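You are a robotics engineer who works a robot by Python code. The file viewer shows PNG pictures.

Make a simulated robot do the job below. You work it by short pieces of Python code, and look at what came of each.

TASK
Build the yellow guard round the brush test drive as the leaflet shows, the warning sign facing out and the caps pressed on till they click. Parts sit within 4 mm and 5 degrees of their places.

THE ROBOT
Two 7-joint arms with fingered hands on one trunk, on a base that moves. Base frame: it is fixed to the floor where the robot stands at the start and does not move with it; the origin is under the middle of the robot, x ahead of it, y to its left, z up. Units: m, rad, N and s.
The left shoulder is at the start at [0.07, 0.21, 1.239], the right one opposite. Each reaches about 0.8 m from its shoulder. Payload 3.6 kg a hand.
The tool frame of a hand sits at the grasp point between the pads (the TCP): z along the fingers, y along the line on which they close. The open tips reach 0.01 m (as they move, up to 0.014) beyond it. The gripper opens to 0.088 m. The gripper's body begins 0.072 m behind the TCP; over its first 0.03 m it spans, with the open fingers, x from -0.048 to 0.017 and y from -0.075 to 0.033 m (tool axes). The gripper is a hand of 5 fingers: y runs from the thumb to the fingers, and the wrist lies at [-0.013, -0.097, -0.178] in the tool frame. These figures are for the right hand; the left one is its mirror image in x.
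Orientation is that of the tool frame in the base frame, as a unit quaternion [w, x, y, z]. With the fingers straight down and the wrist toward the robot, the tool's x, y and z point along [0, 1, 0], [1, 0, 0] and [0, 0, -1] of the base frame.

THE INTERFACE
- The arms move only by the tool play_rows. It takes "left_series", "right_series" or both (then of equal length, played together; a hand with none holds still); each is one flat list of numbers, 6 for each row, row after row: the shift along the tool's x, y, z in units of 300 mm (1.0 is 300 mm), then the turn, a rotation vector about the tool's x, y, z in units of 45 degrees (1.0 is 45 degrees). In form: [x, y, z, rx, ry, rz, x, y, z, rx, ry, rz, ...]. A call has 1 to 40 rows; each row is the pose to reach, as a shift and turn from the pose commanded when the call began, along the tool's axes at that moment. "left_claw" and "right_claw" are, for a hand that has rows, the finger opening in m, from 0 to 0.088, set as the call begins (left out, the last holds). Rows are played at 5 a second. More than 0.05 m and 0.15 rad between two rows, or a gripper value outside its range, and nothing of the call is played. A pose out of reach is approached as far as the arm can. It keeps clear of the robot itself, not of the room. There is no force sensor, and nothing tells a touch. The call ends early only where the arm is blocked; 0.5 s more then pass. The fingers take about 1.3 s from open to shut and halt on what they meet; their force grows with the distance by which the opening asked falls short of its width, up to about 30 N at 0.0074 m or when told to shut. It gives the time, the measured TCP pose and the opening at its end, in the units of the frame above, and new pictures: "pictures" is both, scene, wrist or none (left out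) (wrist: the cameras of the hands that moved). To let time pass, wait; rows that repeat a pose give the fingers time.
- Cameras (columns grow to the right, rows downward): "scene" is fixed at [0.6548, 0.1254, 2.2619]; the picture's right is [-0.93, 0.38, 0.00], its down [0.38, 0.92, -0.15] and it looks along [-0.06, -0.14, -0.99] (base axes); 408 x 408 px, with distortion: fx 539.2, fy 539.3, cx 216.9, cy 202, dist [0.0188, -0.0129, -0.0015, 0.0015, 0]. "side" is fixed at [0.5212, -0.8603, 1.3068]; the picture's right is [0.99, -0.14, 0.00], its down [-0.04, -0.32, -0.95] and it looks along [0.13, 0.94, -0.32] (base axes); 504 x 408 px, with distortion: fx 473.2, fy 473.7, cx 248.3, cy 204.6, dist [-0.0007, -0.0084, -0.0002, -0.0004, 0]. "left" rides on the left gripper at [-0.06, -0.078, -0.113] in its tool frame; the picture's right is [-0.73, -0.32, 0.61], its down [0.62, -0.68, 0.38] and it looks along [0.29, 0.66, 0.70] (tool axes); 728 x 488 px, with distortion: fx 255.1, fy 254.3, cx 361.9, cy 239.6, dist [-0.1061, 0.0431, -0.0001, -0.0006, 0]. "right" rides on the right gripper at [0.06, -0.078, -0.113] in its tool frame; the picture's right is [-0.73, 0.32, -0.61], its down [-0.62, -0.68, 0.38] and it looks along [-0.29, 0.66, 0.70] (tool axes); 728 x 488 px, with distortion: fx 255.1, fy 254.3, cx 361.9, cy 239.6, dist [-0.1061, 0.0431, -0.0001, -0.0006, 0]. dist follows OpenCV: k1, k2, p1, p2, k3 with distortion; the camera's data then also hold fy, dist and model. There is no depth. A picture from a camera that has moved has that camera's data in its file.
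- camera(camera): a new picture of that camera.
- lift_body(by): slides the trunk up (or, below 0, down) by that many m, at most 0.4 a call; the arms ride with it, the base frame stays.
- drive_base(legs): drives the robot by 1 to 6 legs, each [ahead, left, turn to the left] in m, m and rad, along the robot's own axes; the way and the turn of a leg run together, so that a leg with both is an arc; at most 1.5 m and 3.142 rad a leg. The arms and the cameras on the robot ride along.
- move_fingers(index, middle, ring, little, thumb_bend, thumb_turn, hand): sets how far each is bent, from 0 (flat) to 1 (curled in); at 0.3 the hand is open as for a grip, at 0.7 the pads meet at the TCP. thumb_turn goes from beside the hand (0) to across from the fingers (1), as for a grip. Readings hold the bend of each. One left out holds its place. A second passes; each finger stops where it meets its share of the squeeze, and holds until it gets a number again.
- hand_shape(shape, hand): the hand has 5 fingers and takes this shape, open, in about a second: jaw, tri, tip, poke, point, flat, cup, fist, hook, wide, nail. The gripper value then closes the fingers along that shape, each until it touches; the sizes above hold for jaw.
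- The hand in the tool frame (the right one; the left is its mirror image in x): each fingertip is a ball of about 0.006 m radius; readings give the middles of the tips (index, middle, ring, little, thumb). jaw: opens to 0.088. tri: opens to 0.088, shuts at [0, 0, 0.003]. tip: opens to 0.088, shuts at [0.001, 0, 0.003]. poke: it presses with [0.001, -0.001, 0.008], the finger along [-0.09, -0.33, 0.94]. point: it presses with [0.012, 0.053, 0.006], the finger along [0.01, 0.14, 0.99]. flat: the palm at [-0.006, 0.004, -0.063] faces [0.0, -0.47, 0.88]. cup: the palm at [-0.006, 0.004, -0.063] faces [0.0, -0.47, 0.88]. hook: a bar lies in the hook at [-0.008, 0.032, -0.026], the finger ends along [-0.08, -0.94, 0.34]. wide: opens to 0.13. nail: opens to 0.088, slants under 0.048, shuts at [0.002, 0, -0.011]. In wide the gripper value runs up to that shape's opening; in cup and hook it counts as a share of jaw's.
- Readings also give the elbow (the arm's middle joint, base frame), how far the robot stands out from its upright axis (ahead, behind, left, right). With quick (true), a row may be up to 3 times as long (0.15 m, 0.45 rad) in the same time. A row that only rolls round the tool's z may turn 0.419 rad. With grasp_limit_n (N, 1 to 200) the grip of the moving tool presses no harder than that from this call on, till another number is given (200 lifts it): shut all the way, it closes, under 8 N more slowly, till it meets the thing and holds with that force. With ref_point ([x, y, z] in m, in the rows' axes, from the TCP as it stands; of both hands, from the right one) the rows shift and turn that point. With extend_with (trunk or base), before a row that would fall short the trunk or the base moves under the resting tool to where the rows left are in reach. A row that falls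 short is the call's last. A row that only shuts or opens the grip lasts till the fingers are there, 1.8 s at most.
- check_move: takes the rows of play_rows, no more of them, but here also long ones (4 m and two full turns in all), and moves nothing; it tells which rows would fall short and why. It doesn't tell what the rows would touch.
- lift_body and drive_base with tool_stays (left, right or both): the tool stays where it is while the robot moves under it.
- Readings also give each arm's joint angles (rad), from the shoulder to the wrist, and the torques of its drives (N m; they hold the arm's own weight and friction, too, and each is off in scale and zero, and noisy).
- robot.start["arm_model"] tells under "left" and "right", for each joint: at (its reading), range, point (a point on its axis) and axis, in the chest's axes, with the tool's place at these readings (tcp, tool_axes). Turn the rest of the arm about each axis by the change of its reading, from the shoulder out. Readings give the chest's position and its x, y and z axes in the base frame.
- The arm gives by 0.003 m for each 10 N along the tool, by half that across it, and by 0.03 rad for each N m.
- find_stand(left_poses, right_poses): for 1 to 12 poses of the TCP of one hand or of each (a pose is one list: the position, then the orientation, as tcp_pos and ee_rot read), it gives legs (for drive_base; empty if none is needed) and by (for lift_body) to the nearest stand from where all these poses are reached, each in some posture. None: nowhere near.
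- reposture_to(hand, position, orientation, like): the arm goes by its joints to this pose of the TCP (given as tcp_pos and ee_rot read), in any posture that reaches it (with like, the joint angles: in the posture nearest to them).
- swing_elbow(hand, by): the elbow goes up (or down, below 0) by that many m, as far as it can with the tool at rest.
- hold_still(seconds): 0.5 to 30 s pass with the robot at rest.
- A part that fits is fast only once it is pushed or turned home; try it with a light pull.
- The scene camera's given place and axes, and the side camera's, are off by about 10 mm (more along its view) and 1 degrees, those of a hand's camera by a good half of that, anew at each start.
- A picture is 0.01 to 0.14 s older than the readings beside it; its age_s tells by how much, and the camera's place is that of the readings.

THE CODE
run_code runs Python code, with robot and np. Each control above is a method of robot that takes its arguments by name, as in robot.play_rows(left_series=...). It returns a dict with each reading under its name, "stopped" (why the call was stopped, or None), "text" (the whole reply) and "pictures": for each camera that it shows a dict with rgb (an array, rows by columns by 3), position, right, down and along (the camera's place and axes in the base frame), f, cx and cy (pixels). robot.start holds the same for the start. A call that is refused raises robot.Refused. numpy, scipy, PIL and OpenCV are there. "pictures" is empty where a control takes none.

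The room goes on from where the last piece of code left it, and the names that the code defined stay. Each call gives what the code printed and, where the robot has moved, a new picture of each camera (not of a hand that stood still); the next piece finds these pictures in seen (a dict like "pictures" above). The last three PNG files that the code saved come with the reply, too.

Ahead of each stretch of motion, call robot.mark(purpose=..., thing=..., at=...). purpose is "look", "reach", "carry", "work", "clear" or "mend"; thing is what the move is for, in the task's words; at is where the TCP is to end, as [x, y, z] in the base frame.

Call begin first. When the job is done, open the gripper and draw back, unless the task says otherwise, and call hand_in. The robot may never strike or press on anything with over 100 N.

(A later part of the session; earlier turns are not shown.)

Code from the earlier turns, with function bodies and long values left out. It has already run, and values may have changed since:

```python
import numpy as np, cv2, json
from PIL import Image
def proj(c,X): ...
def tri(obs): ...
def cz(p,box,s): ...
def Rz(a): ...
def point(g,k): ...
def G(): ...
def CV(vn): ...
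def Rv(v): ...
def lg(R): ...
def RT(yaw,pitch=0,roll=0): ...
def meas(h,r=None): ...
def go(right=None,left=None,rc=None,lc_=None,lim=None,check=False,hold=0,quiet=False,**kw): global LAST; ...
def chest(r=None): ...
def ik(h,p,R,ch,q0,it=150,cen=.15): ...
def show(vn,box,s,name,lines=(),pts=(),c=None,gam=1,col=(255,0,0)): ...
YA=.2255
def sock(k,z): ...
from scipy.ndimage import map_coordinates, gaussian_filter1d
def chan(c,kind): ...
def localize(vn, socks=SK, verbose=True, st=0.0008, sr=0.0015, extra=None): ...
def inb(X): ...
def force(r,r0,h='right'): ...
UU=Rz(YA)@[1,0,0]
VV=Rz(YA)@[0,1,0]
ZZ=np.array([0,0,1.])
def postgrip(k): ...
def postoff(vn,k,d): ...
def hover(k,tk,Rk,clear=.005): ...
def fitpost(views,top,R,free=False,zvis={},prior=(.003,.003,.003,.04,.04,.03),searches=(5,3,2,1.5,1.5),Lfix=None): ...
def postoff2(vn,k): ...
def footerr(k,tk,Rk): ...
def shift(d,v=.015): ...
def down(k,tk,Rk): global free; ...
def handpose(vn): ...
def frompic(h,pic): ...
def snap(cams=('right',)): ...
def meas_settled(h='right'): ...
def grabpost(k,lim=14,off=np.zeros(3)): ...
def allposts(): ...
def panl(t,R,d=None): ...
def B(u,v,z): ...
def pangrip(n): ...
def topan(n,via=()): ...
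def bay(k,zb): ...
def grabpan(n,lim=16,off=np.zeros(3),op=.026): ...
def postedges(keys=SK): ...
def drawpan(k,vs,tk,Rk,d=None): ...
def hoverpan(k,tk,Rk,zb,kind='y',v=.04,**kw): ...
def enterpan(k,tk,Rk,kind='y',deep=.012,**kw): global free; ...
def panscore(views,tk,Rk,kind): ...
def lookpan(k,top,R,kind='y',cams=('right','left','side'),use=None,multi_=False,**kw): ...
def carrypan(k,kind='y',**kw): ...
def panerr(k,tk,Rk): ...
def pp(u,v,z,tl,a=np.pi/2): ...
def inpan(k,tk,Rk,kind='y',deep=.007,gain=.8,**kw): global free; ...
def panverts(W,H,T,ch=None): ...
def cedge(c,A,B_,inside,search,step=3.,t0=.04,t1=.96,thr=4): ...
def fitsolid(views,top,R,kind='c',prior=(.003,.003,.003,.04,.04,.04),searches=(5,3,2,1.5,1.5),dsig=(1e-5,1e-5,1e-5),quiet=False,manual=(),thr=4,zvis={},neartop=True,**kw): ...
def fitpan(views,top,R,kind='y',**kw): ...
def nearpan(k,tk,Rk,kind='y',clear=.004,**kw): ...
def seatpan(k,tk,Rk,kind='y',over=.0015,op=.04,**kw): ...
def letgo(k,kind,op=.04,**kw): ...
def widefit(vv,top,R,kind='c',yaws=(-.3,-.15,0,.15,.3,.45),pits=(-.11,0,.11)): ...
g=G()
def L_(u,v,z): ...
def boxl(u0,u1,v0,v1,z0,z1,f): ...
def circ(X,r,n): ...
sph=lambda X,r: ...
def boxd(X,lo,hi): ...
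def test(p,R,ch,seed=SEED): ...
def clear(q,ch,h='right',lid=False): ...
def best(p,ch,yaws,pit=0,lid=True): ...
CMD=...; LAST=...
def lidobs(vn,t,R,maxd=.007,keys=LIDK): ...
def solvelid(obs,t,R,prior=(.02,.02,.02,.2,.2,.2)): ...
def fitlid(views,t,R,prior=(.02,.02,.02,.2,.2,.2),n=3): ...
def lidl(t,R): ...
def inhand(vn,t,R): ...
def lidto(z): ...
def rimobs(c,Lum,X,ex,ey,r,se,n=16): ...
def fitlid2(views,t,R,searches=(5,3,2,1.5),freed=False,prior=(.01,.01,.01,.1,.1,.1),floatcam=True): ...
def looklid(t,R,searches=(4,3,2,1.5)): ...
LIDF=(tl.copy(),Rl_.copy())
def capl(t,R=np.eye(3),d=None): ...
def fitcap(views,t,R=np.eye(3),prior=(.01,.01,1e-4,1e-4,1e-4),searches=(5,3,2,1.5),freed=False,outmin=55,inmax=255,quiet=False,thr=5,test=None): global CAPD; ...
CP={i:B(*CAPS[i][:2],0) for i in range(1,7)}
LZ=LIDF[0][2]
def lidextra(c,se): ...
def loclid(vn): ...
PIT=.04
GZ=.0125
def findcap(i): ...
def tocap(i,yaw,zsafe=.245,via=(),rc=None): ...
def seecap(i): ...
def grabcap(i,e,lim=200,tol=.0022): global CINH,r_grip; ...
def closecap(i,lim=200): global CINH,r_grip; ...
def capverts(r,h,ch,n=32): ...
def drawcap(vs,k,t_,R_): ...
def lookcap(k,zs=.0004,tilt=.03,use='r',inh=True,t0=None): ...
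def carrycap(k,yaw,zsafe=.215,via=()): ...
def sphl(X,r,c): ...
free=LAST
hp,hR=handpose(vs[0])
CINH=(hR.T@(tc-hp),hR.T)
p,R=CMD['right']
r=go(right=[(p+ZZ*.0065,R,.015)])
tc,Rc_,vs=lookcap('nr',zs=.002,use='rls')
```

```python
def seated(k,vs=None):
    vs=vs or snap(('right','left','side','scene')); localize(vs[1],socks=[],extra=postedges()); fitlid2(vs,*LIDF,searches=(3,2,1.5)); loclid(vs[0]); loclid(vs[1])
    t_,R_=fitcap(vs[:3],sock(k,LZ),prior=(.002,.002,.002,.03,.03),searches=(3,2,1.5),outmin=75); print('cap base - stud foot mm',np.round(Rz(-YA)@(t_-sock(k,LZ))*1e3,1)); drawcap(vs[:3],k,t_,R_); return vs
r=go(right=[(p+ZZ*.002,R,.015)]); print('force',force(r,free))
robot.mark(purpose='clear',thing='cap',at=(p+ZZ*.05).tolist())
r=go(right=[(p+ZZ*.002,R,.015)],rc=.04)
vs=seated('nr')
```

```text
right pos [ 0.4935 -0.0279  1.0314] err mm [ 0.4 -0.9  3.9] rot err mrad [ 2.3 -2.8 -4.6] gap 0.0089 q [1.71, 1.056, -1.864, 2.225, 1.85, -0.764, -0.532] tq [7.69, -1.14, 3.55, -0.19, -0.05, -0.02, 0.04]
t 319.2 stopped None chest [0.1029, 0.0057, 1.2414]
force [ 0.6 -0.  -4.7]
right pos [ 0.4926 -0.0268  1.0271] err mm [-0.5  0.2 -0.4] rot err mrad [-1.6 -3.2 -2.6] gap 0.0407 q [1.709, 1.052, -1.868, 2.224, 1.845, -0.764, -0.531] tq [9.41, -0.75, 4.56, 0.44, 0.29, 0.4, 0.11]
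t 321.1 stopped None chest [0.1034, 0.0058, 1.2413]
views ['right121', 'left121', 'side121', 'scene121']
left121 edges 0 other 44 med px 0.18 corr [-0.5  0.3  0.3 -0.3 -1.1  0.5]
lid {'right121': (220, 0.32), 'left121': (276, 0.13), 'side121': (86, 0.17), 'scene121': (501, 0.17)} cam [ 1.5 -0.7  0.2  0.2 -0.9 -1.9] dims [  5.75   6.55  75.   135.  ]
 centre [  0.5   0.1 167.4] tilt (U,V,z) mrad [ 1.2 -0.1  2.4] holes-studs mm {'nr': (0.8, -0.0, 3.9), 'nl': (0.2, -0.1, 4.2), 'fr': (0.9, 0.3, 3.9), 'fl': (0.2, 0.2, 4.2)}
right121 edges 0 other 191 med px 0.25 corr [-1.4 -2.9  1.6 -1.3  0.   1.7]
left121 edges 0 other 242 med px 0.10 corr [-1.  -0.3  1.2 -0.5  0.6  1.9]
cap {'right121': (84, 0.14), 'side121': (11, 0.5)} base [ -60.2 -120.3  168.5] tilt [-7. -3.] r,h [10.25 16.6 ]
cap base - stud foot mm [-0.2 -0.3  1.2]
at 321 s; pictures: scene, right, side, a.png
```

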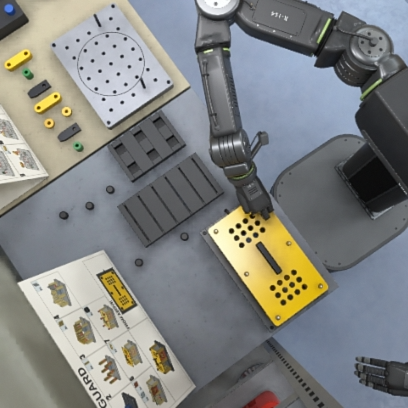

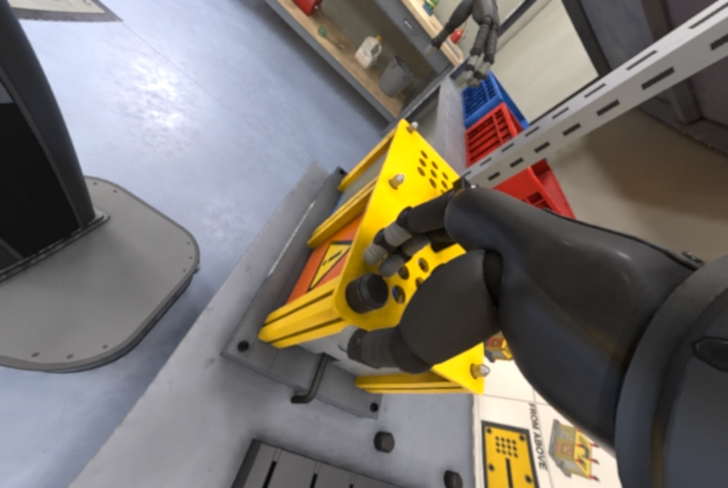

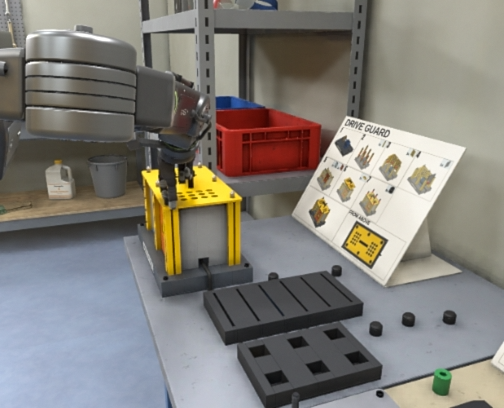

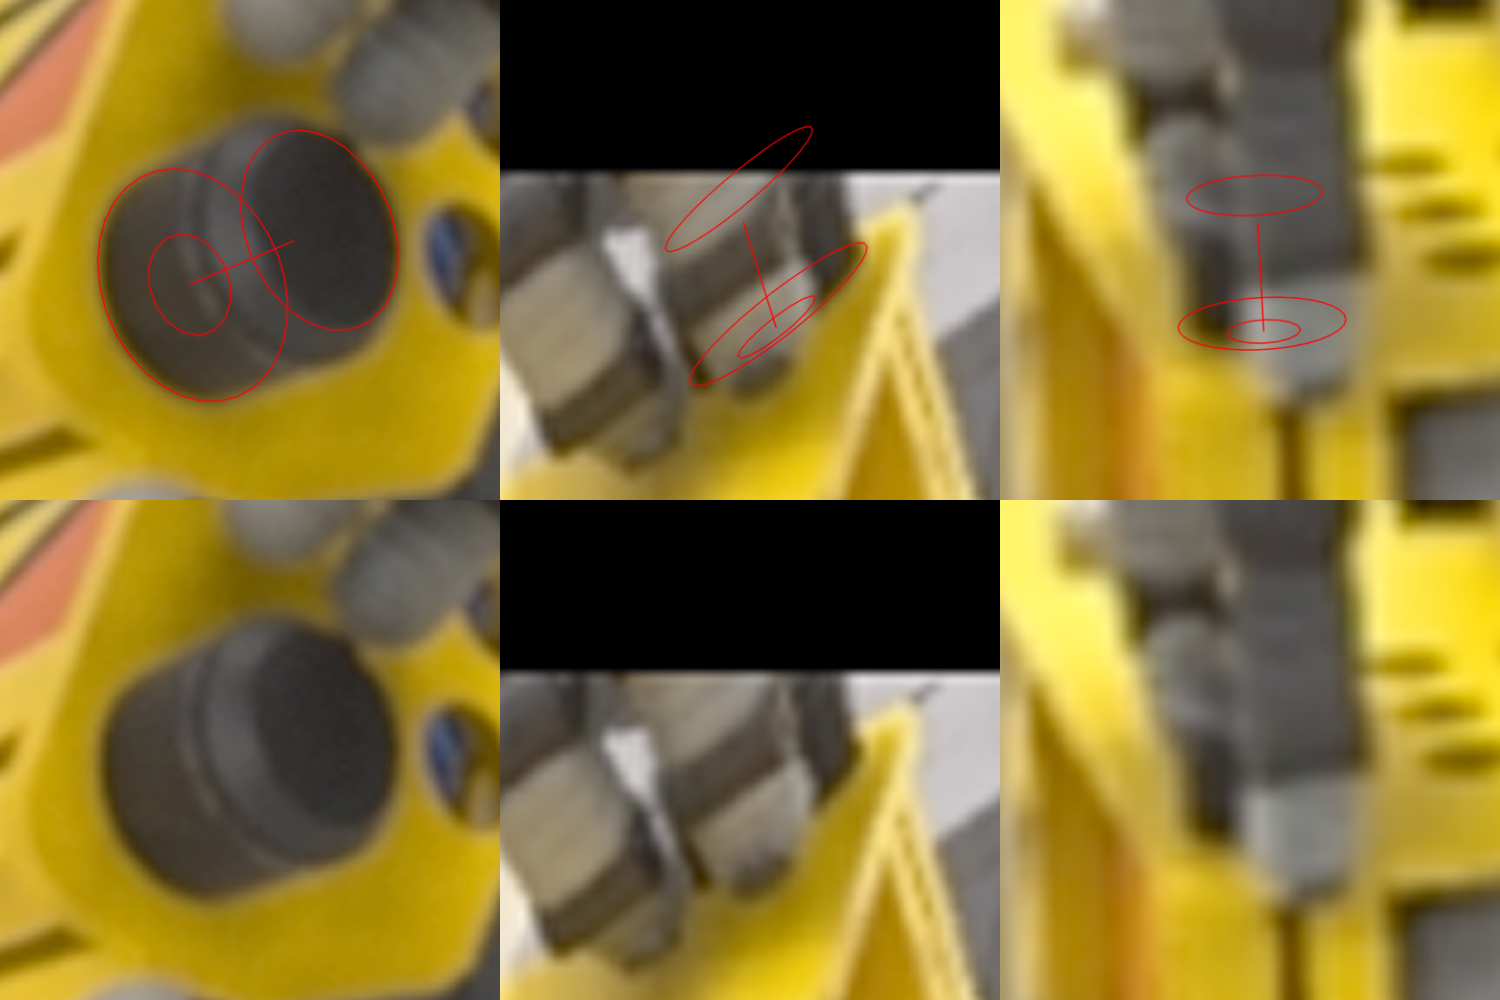

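```python
for n_ in(118,120):
    localize(f'left{n_}',socks=[],extra=postedges()); fitlid2([f'left{n_}',f'side{n_}'],*LIDF,searches=(3,2,1.5))
print([inb(point(g,f'rc_{a}_t')) for a in('nl','fl','nr','fr')],[inb(point(g,f'bc_{a}_t')) for a in('fr',)])
CP[2]=findcap(2)
e=tocap(2,1.0,zsafe=.235,rc=None)
```

```text
left118 edges 0 other 42 med px 0.14 corr [ 0.6 -0.3 -0.4 -0.5 -0.1 -0.6]
lid {'left118': (278, 0.12), 'side118': (89, 0.19)} cam [-0.  0.  0. -0.  0. -0.] dims [  5.75   6.55  75.   135.  ]
 centre [  0.2   0.4 167.4] tilt (U,V,z) mrad [ 1.9 -1.2 -0.2] holes-studs mm {'nr': (0.2, 0.4, 3.8), 'nl': (0.2, 0.4, 4.2), 'fr': (0.2, 0.4, 3.9), 'fl': (0.2, 0.4, 4.4)}
left120 edges 0 other 43 med px 0.15 corr [-0.5  0.2  0.4 -0.  -1.1  0.5]
lid {'left120': (286, 0.11), 'side120': (87, 0.28)} cam [-0.  0.  0. -0.  0.  0.] dims [  5.75   6.55  75.   135.  ]
 centre [  0.5   0.2 168. ] tilt (U,V,z) mrad [-4.1 -1.7  1.6] holes-studs mm {'nr': (0.7, 0.2, 5.0), 'nl': (0.3, 0.1, 4.1), 'fr': (0.8, 0.4, 5.2), 'fl': (0.3, 0.3, 4.3)}
[array([ -24.7, -205.3,   24.8]), array([ 224. , -205.5,   24.8]), array([ -24.7, -334.6,   24.8]), array([ 223.9, -334.8,   24.8])] [array([  89.5, -154.6,   31.5])]
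views ['scene122', 'side122']
cap {'scene122': (18, 0.28), 'side122': (16, 0.09)} base [ 126.7 -170.4    0. ] tilt [0. 0.] r,h [10.25 16.6 ]
16 rows every row is in reach
right fingertips at the last pose, as now bent (base frame): [[0.686, -0.008, 0.863], [0.699, -0.013, 0.863], [0.701, -0.049, 0.913], [0.709, -0.054, 0.919], [0.674, -0.06, 0.862]]
right pos [ 0.6825 -0.0335  0.8998] err mm [-1.2  1.1  0.6] rot err mrad [5.4 3.9 3.6] gap 0.0407 q [1.431, 0.775, -1.899, 1.491, 1.881, -0.501, -0.56] tq [12.79, -0.09, 4.76, 0.16, 0.14, 0.46, 0.12]
t 324.7 stopped None chest [0.1024, 0.0048, 1.2406]
views ['right123', 'side123']
cap {'right123': (74, 0.11)} base [ 128.  -172.8    0. ] tilt [-0. -0.] r,h [10.25 16.6 ]
to grip pose mm (U,V,z) [  3.5  -3.7 -35.5] elbow [-140.5 -418.4  345.2] (42, 15)
at 325 s; pictures: scene, right, side, a.png
```

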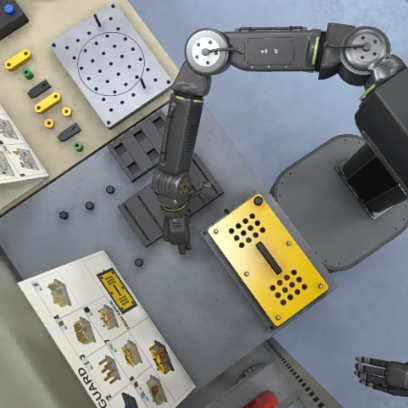

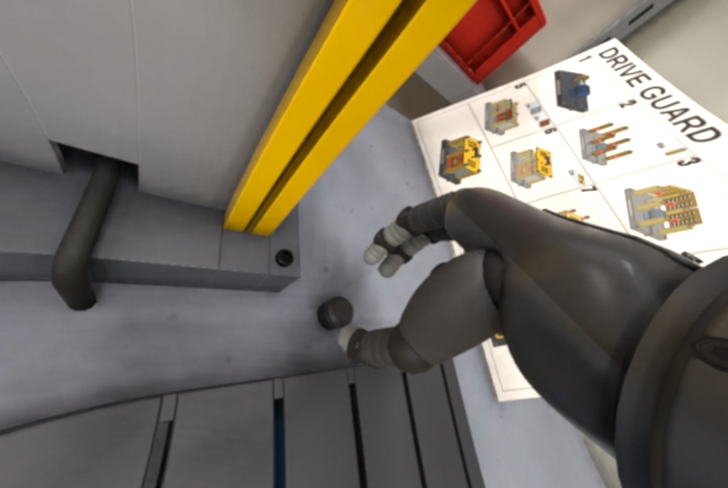

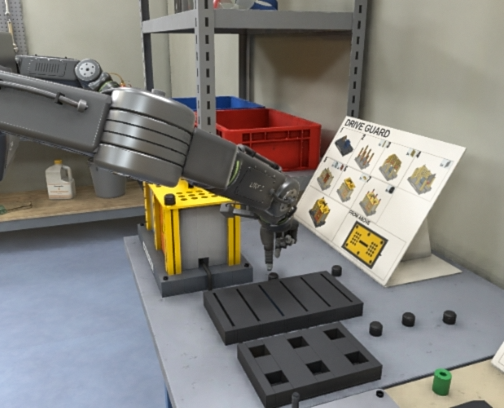

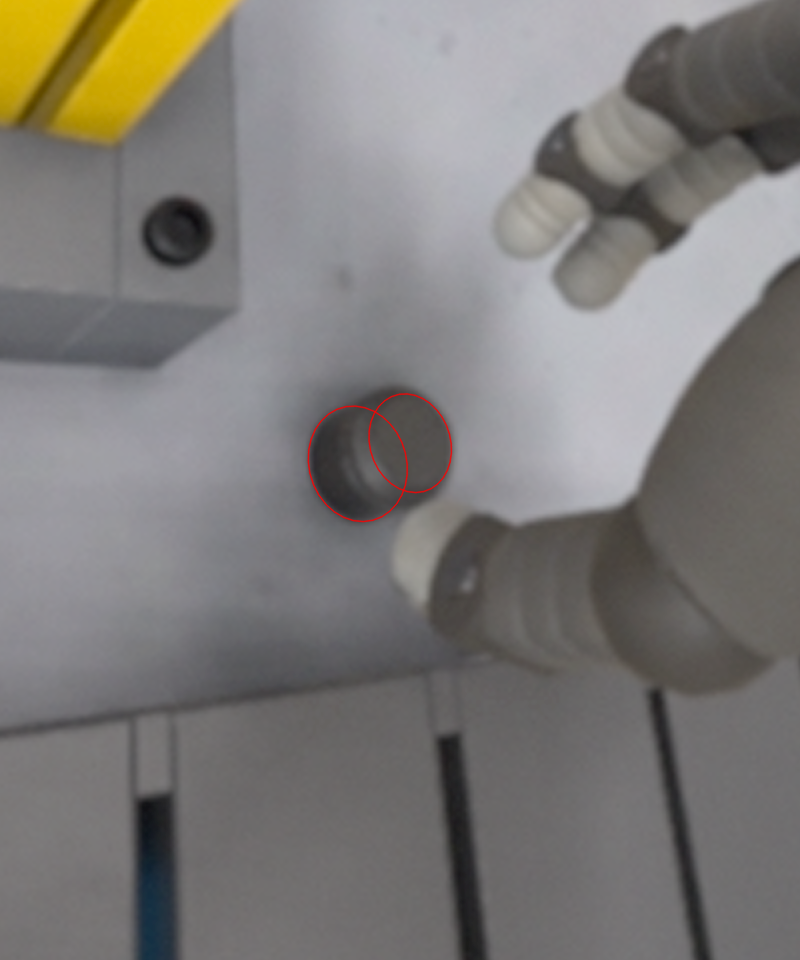

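```python
hp,hR=handpose('right123'); c=CV('right123'); T=hp+np.array(LAST['right_fingertips'])@hR.T
show('right123',(320,230,420,370),7,'b.png',lines=[sphl(T[j],.006,c) for j in(0,1,4)],gam=.7)
def grabcap(i,e,lim=200,tol=.0025,rc=None):
    p,R=CMD['right']; pg=p+e*[1,1,0]*.9; pg[2]=g['tz']+GZ
    r=go(right=[(pg+ZZ*.022,R,.035,.008),(pg,R,.035)],rc=rc)
    e=seecap(i)
    if e is None or np.linalg.norm(e[:2])>tol or abs(e[2])>.003: print('not centred'); return e
    closecap(i,lim)
def closecap(i,lim=200):
    global CINH,r_grip
    p,R=CMD['right']; r=go(right=[(p,R,.02)],rc=0.,lim=lim); print(r['right_fingertips']); r_grip=r
    vs=snap(('right','side')); hp,hR=handpose(vs[0]); t_,_=fitcap(vs[:1],hp+hR@[0,-.001,.0115],prior=(.003,.003,1e-4,1e-4,1e-4),searches=(4,2,1.5),outmin=75); CINH=(hR.T@(t_-hp),hR.T); print('cap base in hand',np.round(CINH[0]*1e3,1))
    a=show(vs[0],(320,240,420,340),8,None,lines=capl(t_),gam=.6); b=show(vs[0],(320,240,420,340),8,None,gam=.6); Image.fromarray(np.hstack([a,b])).save('c.png')
e=grabcap(2,e,rc=.033)
```

```text
right pos [ 0.6867 -0.0368  0.8657] err mm [-0.7  0.3  1.6] rot err mrad [5.  2.  3.6] gap 0.03 q [1.33, 0.74, -1.852, 1.395, 1.915, -0.485, -0.665] tq [12.72, 0.26, 4.72, 0.34, 0.19, 0.43, 0.1]
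t 326.2 stopped None chest [0.1025, 0.0048, 1.2406]
views ['right124', 'side124']
cap {'right124': (46, 0.22)} base [ 128.1 -172.3    0. ] tilt [ 0. -0.] r,h [10.25 16.6 ]
to grip pose mm (U,V,z) [-0.   0.5 -1.9] elbow [-138.8 -408.3  322. ] (48, 15)
right pos [ 0.6868 -0.037   0.8654] err mm [-0.6  0.1  1.3] rot err mrad [5.  2.  3.6] gap 0.0113 q [1.33, 0.74, -1.852, 1.395, 1.915, -0.485, -0.663] tq [12.97, 0.44, 4.68, 0.56, 0.26, 0.4, 0.13]
t 327.5 stopped None chest [0.1025, 0.0048, 1.2406]
[[0.0093, 0.0116, 0.0042], [-0.008, 0.0104, 0.0025], [-0.0216, -0.0056, -0.0471], [-0.0304, -0.0069, -0.0536], [-0.0011, -0.0126, 0.0021]]
views ['right125', 'side125']
cap {'right125': (10, 0.25)} base [ 127.8 -173.4    2.6] tilt [-0. -0.] r,h [10.25 16.6 ]
cap base in hand [ 0.1 -1.1 11.5]
at 327 s; pictures: scene, right, side, b.png, a.png, c.png
```

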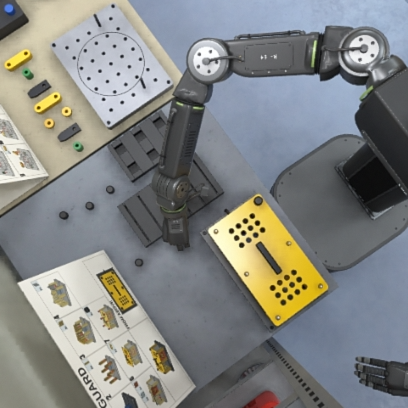

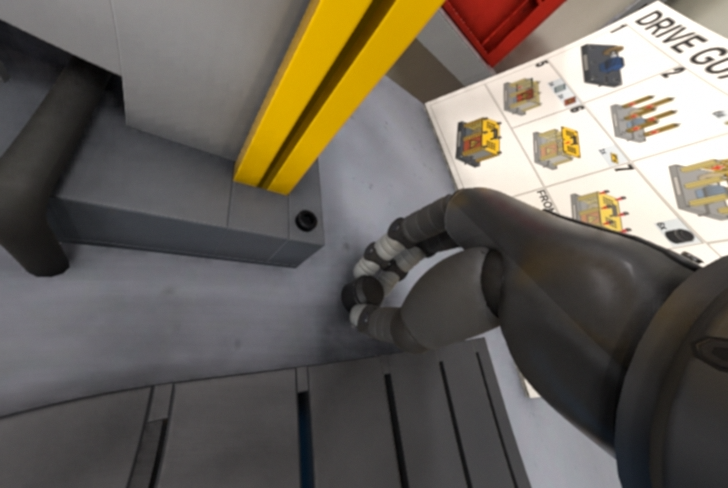

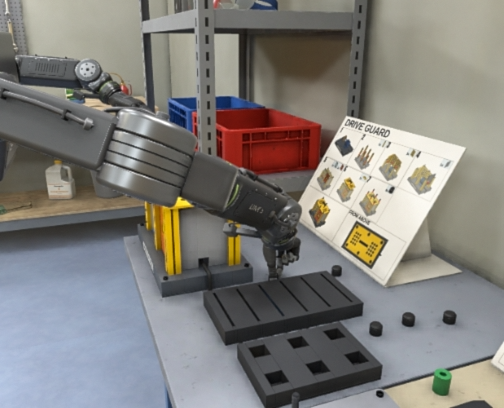

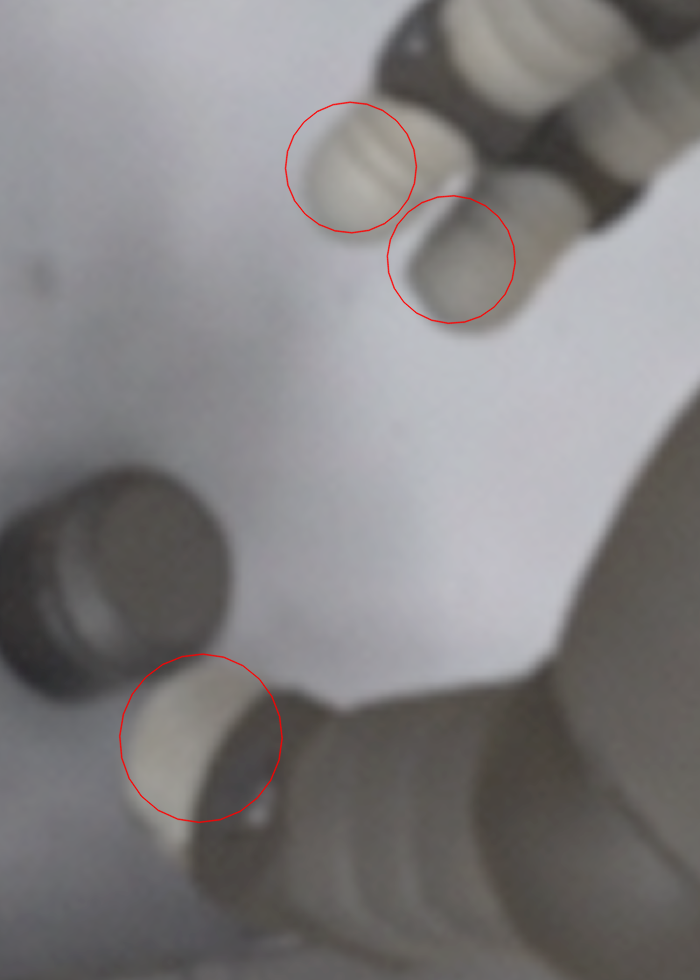

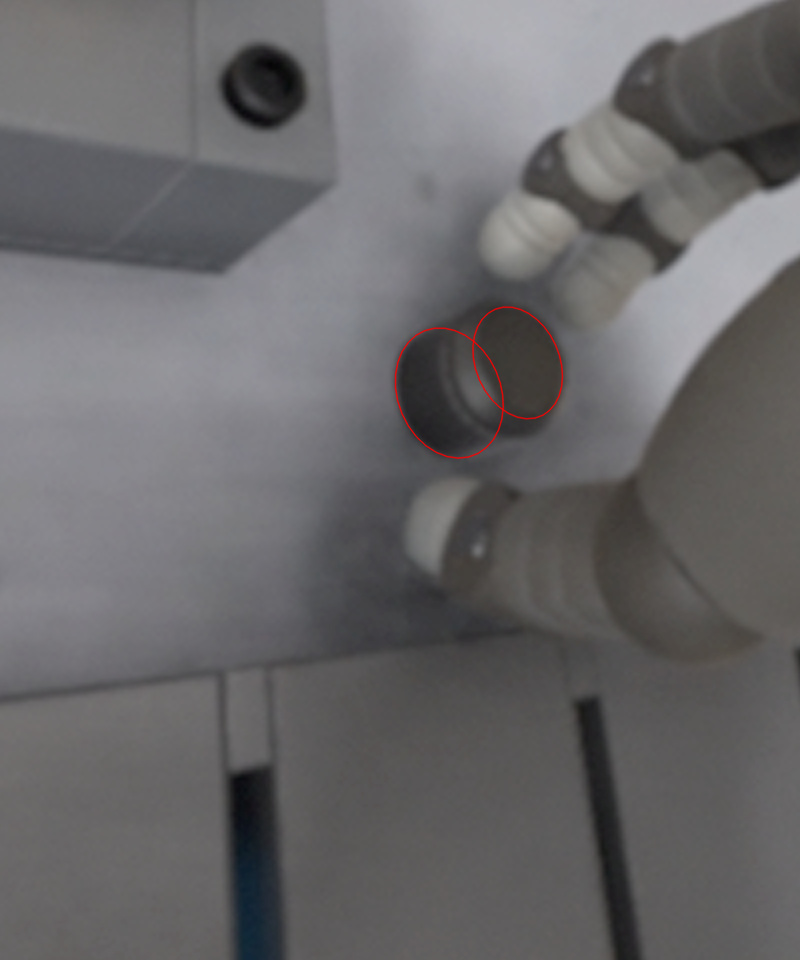

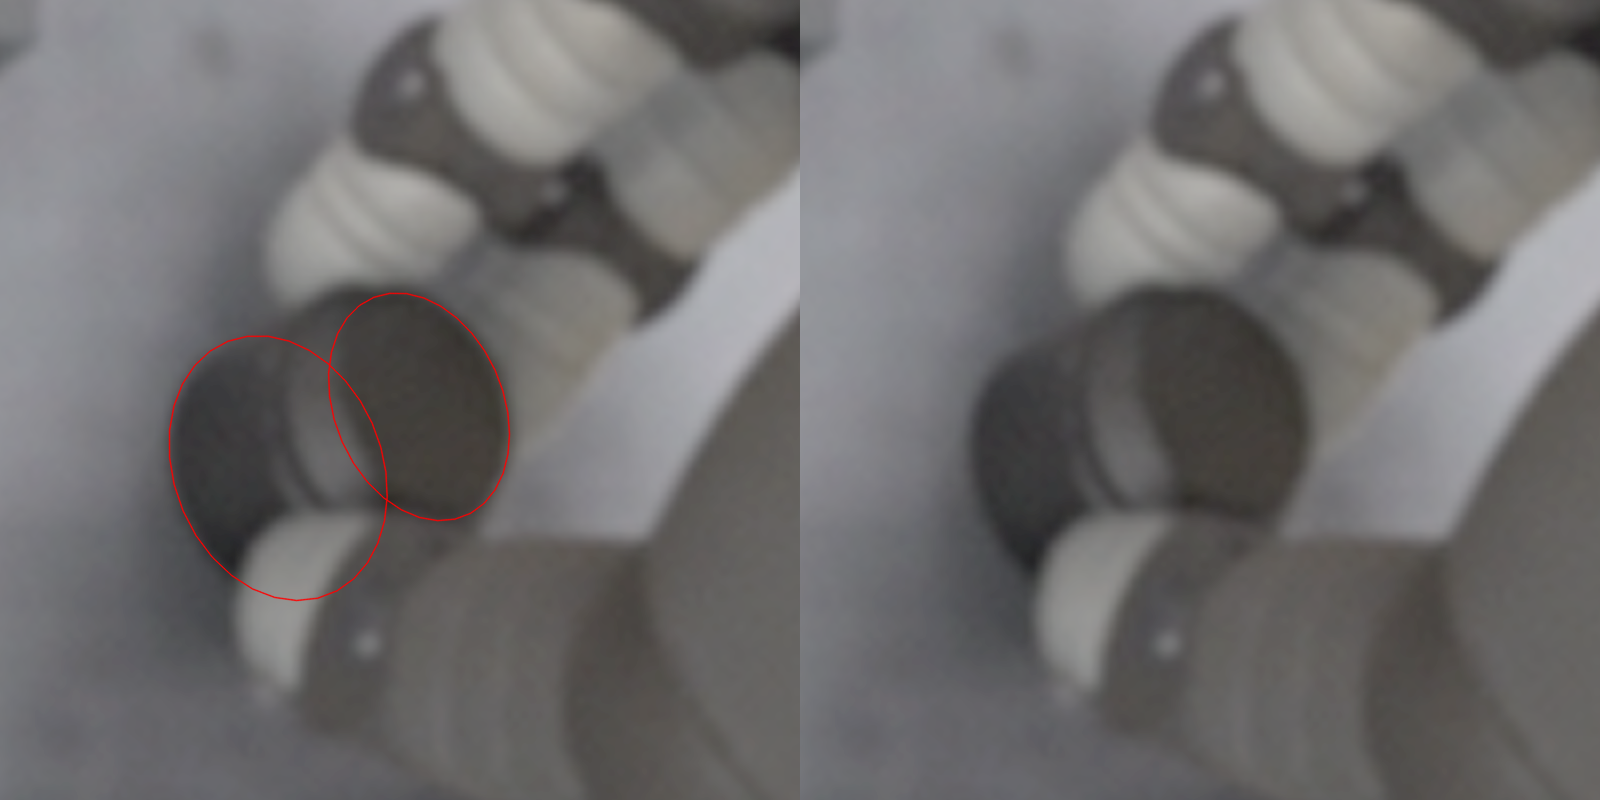

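```python
def carrycap(k,yaw,zsafe=.232,via=()):
    p0,R_=CMD['right']; Rn=RT(YA+yaw,PIT); pt=sock(k,LZ+.0175)-Rn@CINH[0]; zs=g['tz']+zsafe
    w=[(p0+ZZ*.006,R_,.03),(np.r_[p0[:2],zs+.01],R_,.18,.04)]+list(via)+[(np.r_[pt[:2],zs],Rn,.2,.02),(pt,Rn,.05)]
    r=go(right=w+[(pt-ZZ*.03,Rn,.05)],check=True)
    if 'every row is in reach' not in r['text']: return
    robot.mark(purpose='carry',thing='cap',at=(pt-ZZ*.0175).tolist())
    r=go(right=w); print(r['right_fingertips']); return lookcap(k,zs=.0015,use='rls')
out=carrycap('nm',1.5)
if out: tc,Rc_,vs=out
```

```text
21 rows every row is in reach
right fingertips at the last pose, as now bent (base frame): [[0.453, 0.101, 1.016], [0.47, 0.102, 1.017], [0.485, 0.085, 1.067], [0.494, 0.086, 1.072], [0.466, 0.078, 1.017]]
right pos [0.4633 0.0893 1.0503] err mm [-0.3 -1.1  2.3] rot err mrad [-2.3  4.8 -0.4] gap 0.0001 q [1.826, 0.634, -1.894, 2.169, 1.693, -0.634, -0.066] tq [10.92, -0.75, 4.63, -0.17, 0.06, 0.5, 0.14]
t 331.7 stopped None chest [0.1034, 0.0054, 1.2383]
[[0.0111, 0.018, 0.0057], [-0.0082, -0.0002, 0.0002], [-0.0206, -0.0042, -0.0544], [-0.0316, -0.0048, -0.0588], [0.0007, -0.0017, 0.0005]]
views ['right126', 'left126', 'side126']
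right126 edges 0 other 117 med px 0.20 corr [-1.7 -2.6  1.7  1.5  1.4  0.3]
left126 edges 0 other 222 med px 0.09 corr [-1.1 -0.1  0.9 -0.5  0.4  2.2]
cap {'right126': (9, 0.55), 'left126': (27, 0.24), 'side126': (10, 0.9)} base [-65.    6.2 184.8] tilt [-20.  18.] r,h [10.25 16.6 ]
cap base - stud foot mm [-5.   6.2 17.5] in hand [ 1.6  3.2 12.5] hand height over lid 29.9
at 332 s; pictures: scene, right, side, a.png
```

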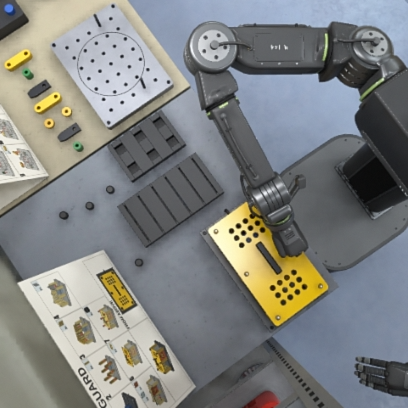

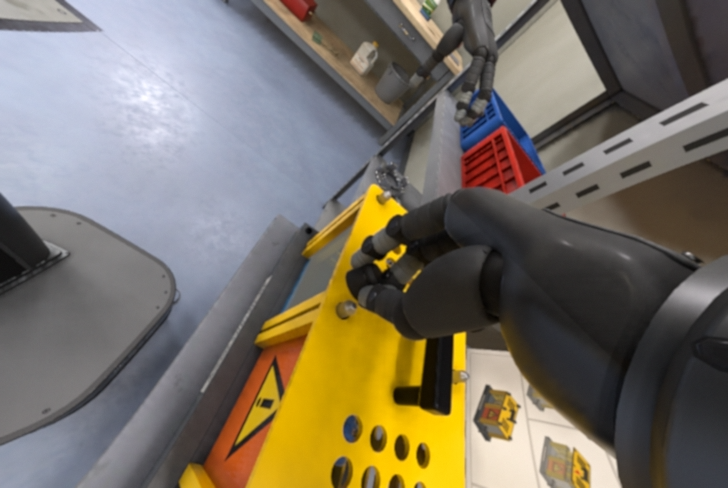

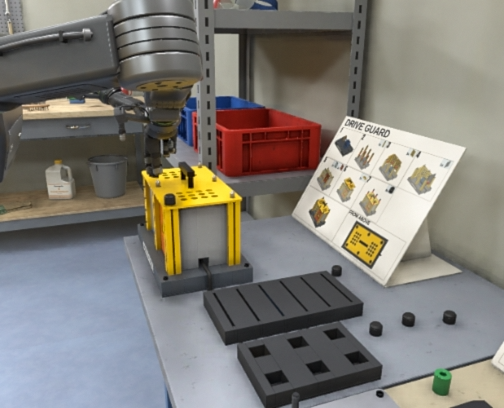

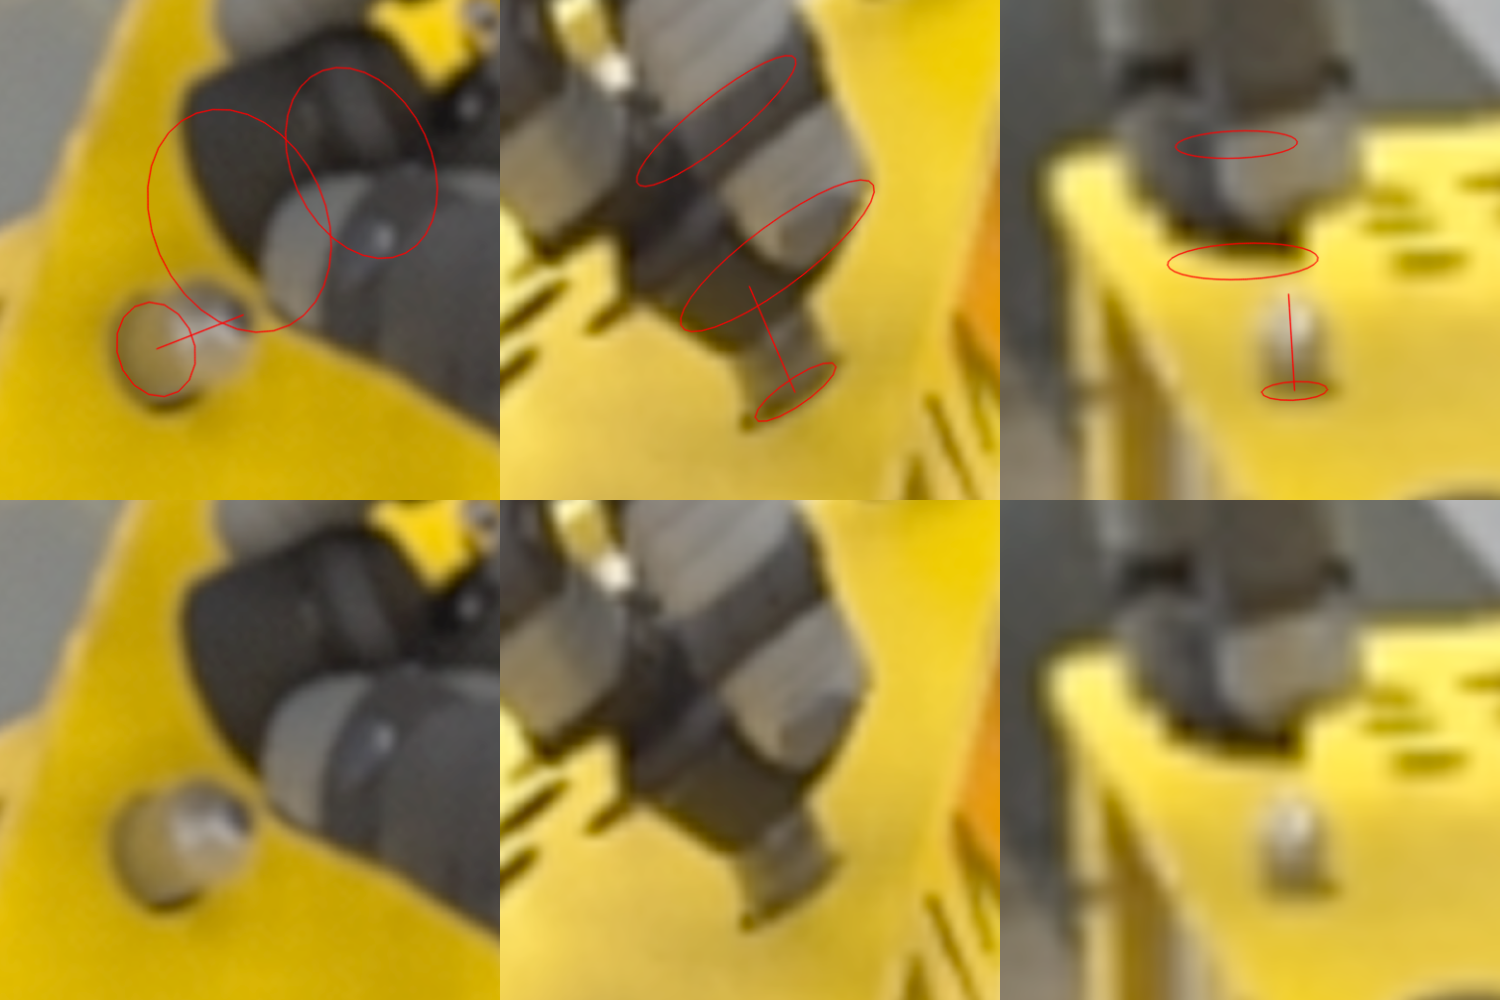

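```python
hp,hR=handpose(vs[0]); T=hp+np.array(LAST['right_fingertips'])@hR.T; Xc=hp+hR@[.004,.009,.004]
BX={}; ims=[]
for v,h,s in((vs[0],35,10),(vs[1],25,14),(vs[2],16,22)):
    u=proj(CV(v),Xc)[0].astype(int); BX[v]=((u[0]-h,u[1]-h,u[0]+h,u[1]+h),s); ims.append(show(v,BX[v][0],s,None,gam=.5)[:700,:700])
Image.fromarray(np.hstack(ims)).save('a.png'); print(BX)
```

```text
{'right126': ((np.int64(327), np.int64(242), np.int64(397), np.int64(312)), 10), 'left126': ((np.int64(485), np.int64(18), np.int64(535), np.int64(68)), 14), 'side126': ((np.int64(136), np.int64(156), np.int64(168), np.int64(188)), 22)}
at 332 s; pictures: none, as the robot has not moved
```

```python
Image.fromarray(np.hstack(ims)[:, :2000]).save('z1.png')
```

```text
at 332 s; pictures: z1.png
```

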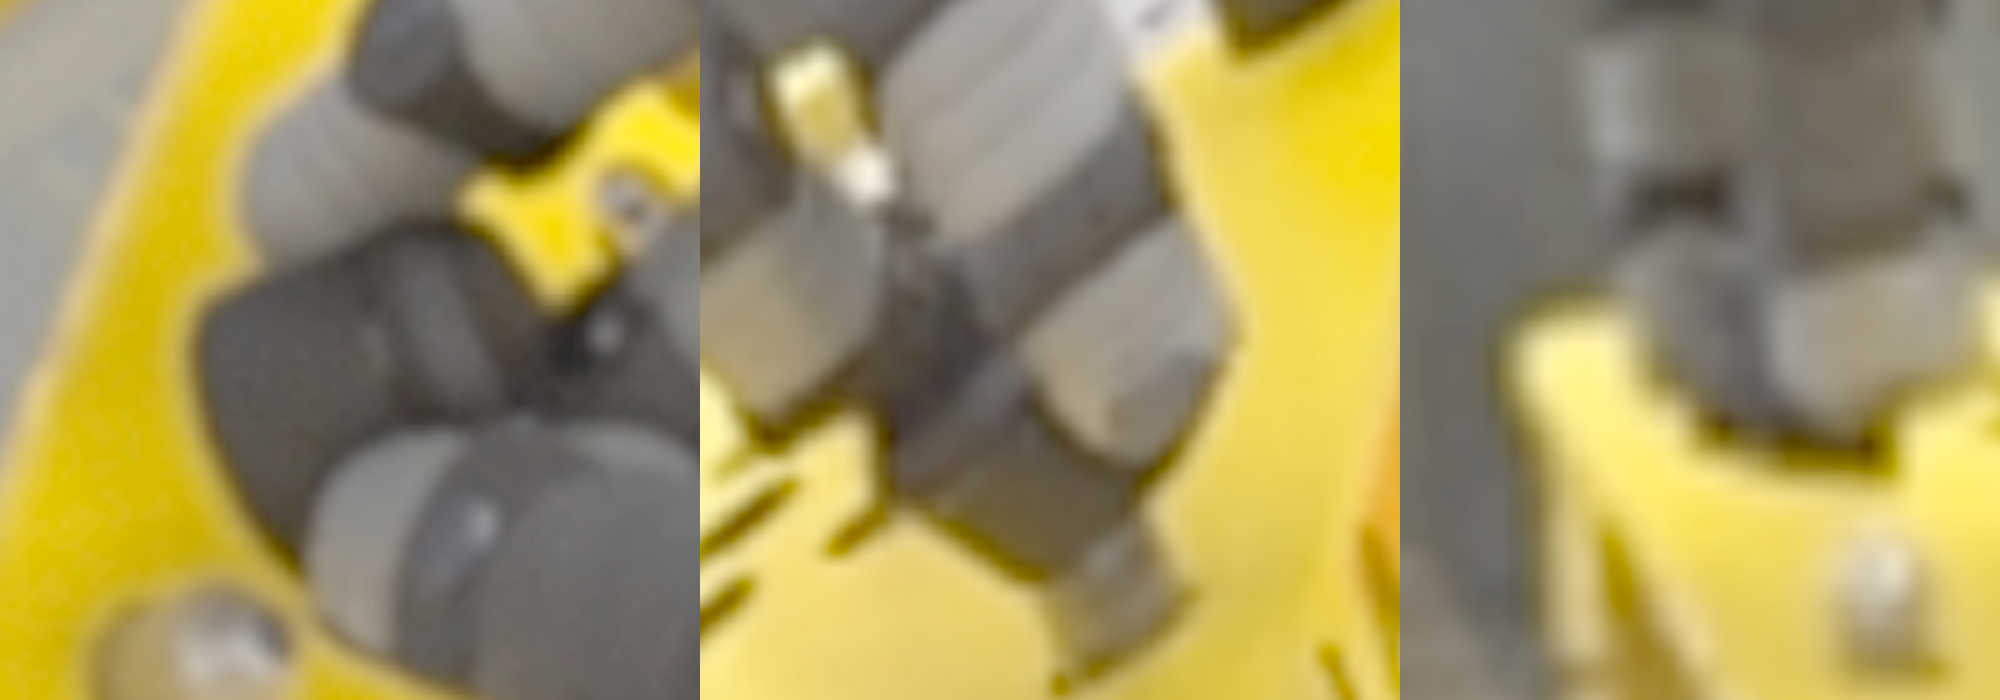

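```python
def yel(vn,c,uv,n):
    Y=chan(c,'y'); u=uv+2*n; L=c['rgb'].astype(np.float32).max(2); v=uv-1.8*n
    return map_coordinates(Y,[[u[1]],[u[0]]],order=1)[0]>60 and map_coordinates(L,[[v[1]],[v[0]]],order=1)[0]<75
# start from hand-picked centres of the top face and of the base
top,e1=tri([(CV(vs[0]),cz((495,318),*BX[vs[0]])),(CV(vs[1]),cz((925-700,345),*BX[vs[1]]))])
bot,e2=tri([(CV(vs[0]),cz((278,450),*BX[vs[0]])),(CV(vs[1]),cz((1110-700,470),*BX[vs[1]]))])
ax=top-bot; print(inb(top),inb(bot),e1,e2,np.linalg.norm(ax)); ax/=np.linalg.norm(ax); w_=np.cross(ZZ,ax); R_=Rv(w_/np.linalg.norm(w_)*np.arccos(ax[2]))
t_,R_=fitcap(vs,(top+bot)/2-ax*.0083,R_,prior=(.004,.004,.004,.3,.3),searches=(4,3,2,1.5,1.5),outmin=75,test=yel)
print('axis',np.round(Rz(-YA)@R_[:,2],2),'in hand base',np.round(hR.T@(t_-hp)*1e3,1),'axis',np.round(hR.T@R_[:,2],2))
print('tips in cap frame (r,z)',[(round(np.hypot(*x[:2])*1e3,1),round(x[2]*1e3,1),round(np.degrees(np.arctan2(x[1],x[0])))) for x in (T[[0,1,4]]-t_)@R_])
ims=[show(v,BX[v][0],BX[v][1],None,gam=.5,lines=capl(t_,R_))[:700,:660] for v in vs]; Image.fromarray(np.hstack(ims)).save('z2.png')
```

```text
[-61.5  15.5 200.7] [-65.8   9.4 183.9] [array([2.5, 0.5]), array([ 1.6, -0.1])] [array([-0.4, -0.1]), array([-0.2,  0. ])] 0.018406903071902462
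cap {'right126': (35, 0.1), 'left126': (23, 0.24), 'side126': (9, 0.13)} base [-66.2   9.2 185.6] tilt [-324.  265.] r,h [10.25 16.6 ]
axis [0.26 0.32 0.91] in hand base [ 2.9  6.1 11.8] axis [-0.23  0.37 -0.9 ]
tips in cap frame (r,z) [(np.float64(13.5), np.float64(8.0), 146), (np.float64(13.6), np.float64(10.7), -43), (np.float64(11.5), np.float64(7.8), -81)]
at 332 s; pictures: z2.png
```

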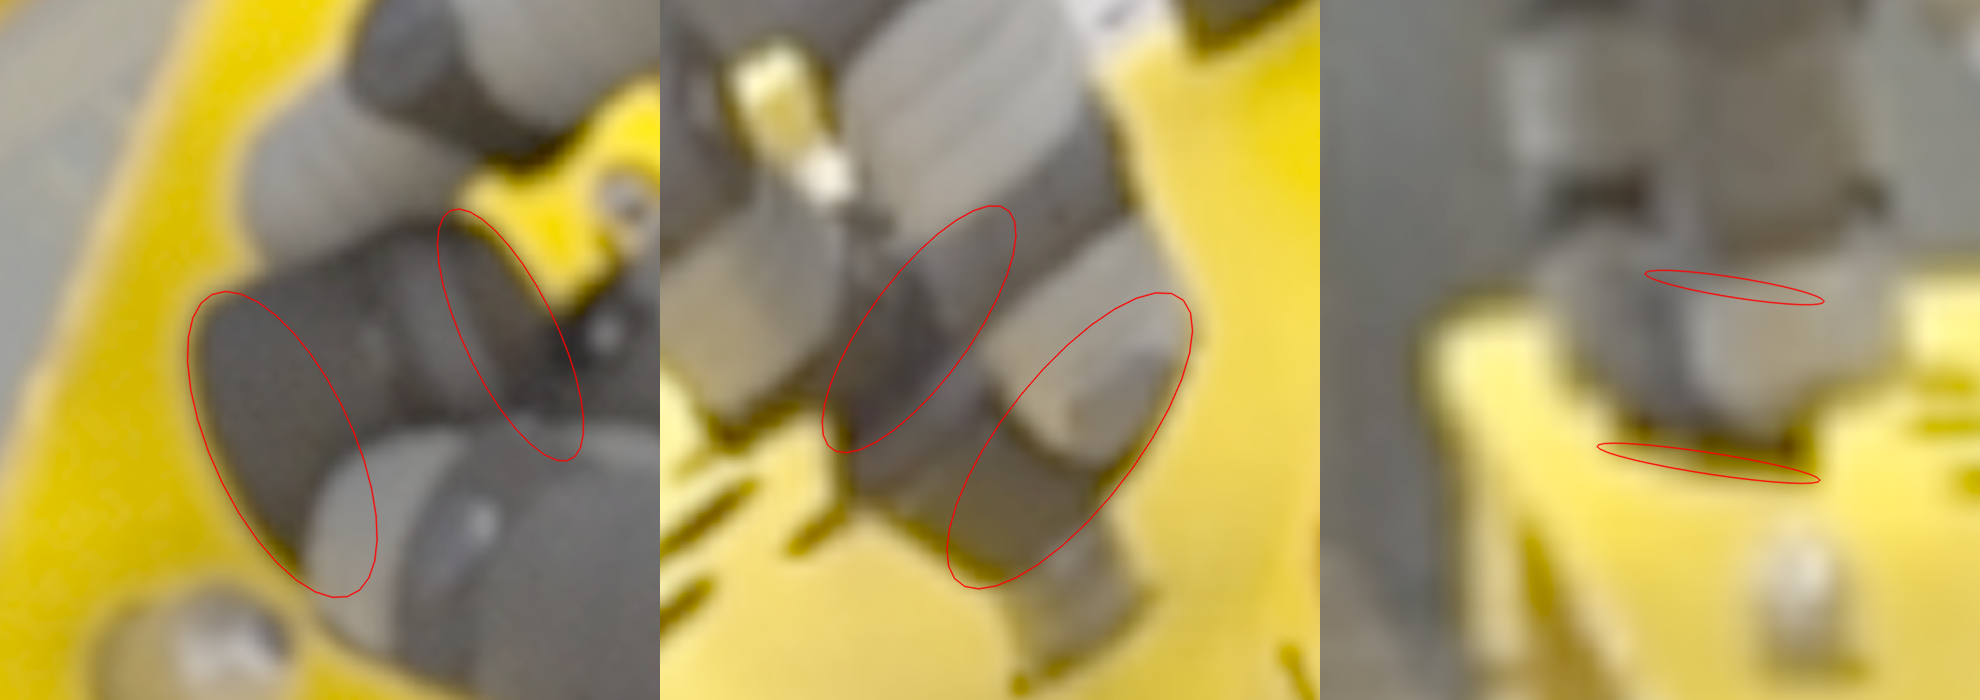

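```python
def upright(t_,R_,td):
    a=R_[:,2]; w_=np.cross(a,ZZ); D=Rv(w_/max(np.linalg.norm(w_),1e-9)*np.arccos(np.clip(a[2],-1,1))); p,R=CMD['right']; return td+D@(p-t_),D@R
CINH=(hR.T@(t_-hp),hR.T@R_)
pn,Rn=upright(t_,R_,sock('nm',LZ+.019))
r=go(right=[(pn,Rn,.03),(pn-ZZ*.03,Rn,.03)],check=True); q=ik('right',pn-ZZ*.02,Rn,chest(),LAST['right_joint angles']); print(q[:3],clear(q[0],chest(),lid=True))
def lookcap(k,zs=.0015,tilt=.03,use='rls',t0=None,name='a.png'):
    vs=snap(('right','left','side')); loclid(vs[0]); loclid(vs[1]); hp,hR=handpose(vs[0]); t0=hp+hR@CINH[0] if t0 is None else t0
    t_,R_=fitcap([v for v in vs if v[0] in use],t0,hR@CINH[1],prior=(.002,.002,zs,tilt,tilt),searches=(4,3,2,1.5),outmin=75,test=yel if k!='nr' else None)
    e=t_-sock(k,LZ); print('cap base - stud foot mm',np.round(Rz(-YA)@e*1e3,1),'axis',np.round(Rz(-YA)@R_[:,2],2),'in hand',np.round(hR.T@(t_-hp)*1e3,1),'hand height over lid',round((hp[2]-LZ)*1e3,1))
    drawcap(vs,k,t_,R_); return t_,R_,vs
if 'every row is in reach' in r['text']:
    robot.mark(purpose='mend',thing='cap',at=(pn-ZZ*.019).tolist())
    p,R=CMD['right']; r=go(right=[((p+pn)/2+ZZ*.002,Rv(lg(Rn@R.T)/2)@R,.03,.005),(pn,Rn,.03)]); print(r['right_fingertips'])
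    tc,Rc_,vs=lookcap('nm',tilt=.1)
```

```text
9 rows every row is in reach
right fingertips at the last pose, as now bent (base frame): [[0.456, 0.096, 1.016], [0.477, 0.08, 1.02], [0.481, 0.055, 1.071], [0.49, 0.054, 1.076], [0.47, 0.078, 1.017]]
(array([ 1.2475,  0.9146, -1.5442,  2.3112,  1.183 , -0.4835, -0.1701]), np.float64(2.0791185945854303e-05), np.float64(0.2020763113688666)) (36, 15)
right pos [0.4691 0.0784 1.0472] err mm [-0.8 -0.8  0.6] rot err mrad [-1.4  4.5 -0.7] gap 0.0 q [1.632, 0.895, -1.881, 2.344, 1.119, -0.321, 0.063] tq [9.73, -0.25, 4.58, 0.65, 0.01, 0.59, 0.09]
t 333.2 stopped None chest [0.1031, 0.0051, 1.2383]
[[0.0111, 0.018, 0.0057], [-0.0077, -0.0008, 0.0001], [-0.0206, -0.0042, -0.0544], [-0.0316, -0.0048, -0.0588], [-0.0001, -0.0027, 0.0005]]
views ['right127', 'left127', 'side127']
right127 edges 0 other 133 med px 0.21 corr [-1.1 -2.8  1.6  1.6  2.1  0.7]
left127 edges 0 other 224 med px 0.09 corr [-1.2 -0.2  1.  -0.2  0.9  2.4]
cap {'right127': (29, 0.11), 'left127': (24, 0.19), 'side127': (6, 0.16)} base [-58.6  -0.2 186.4] tilt [-13.  20.] r,h [10.25 16.6 ]
cap base - stud foot mm [ 1.4 -0.2 19.1] axis [0.02 0.01 1.  ] in hand [ 2.7  5.4 11.7] hand height over lid 28.2
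at 333 s; pictures: scene, right, side, a.png
```

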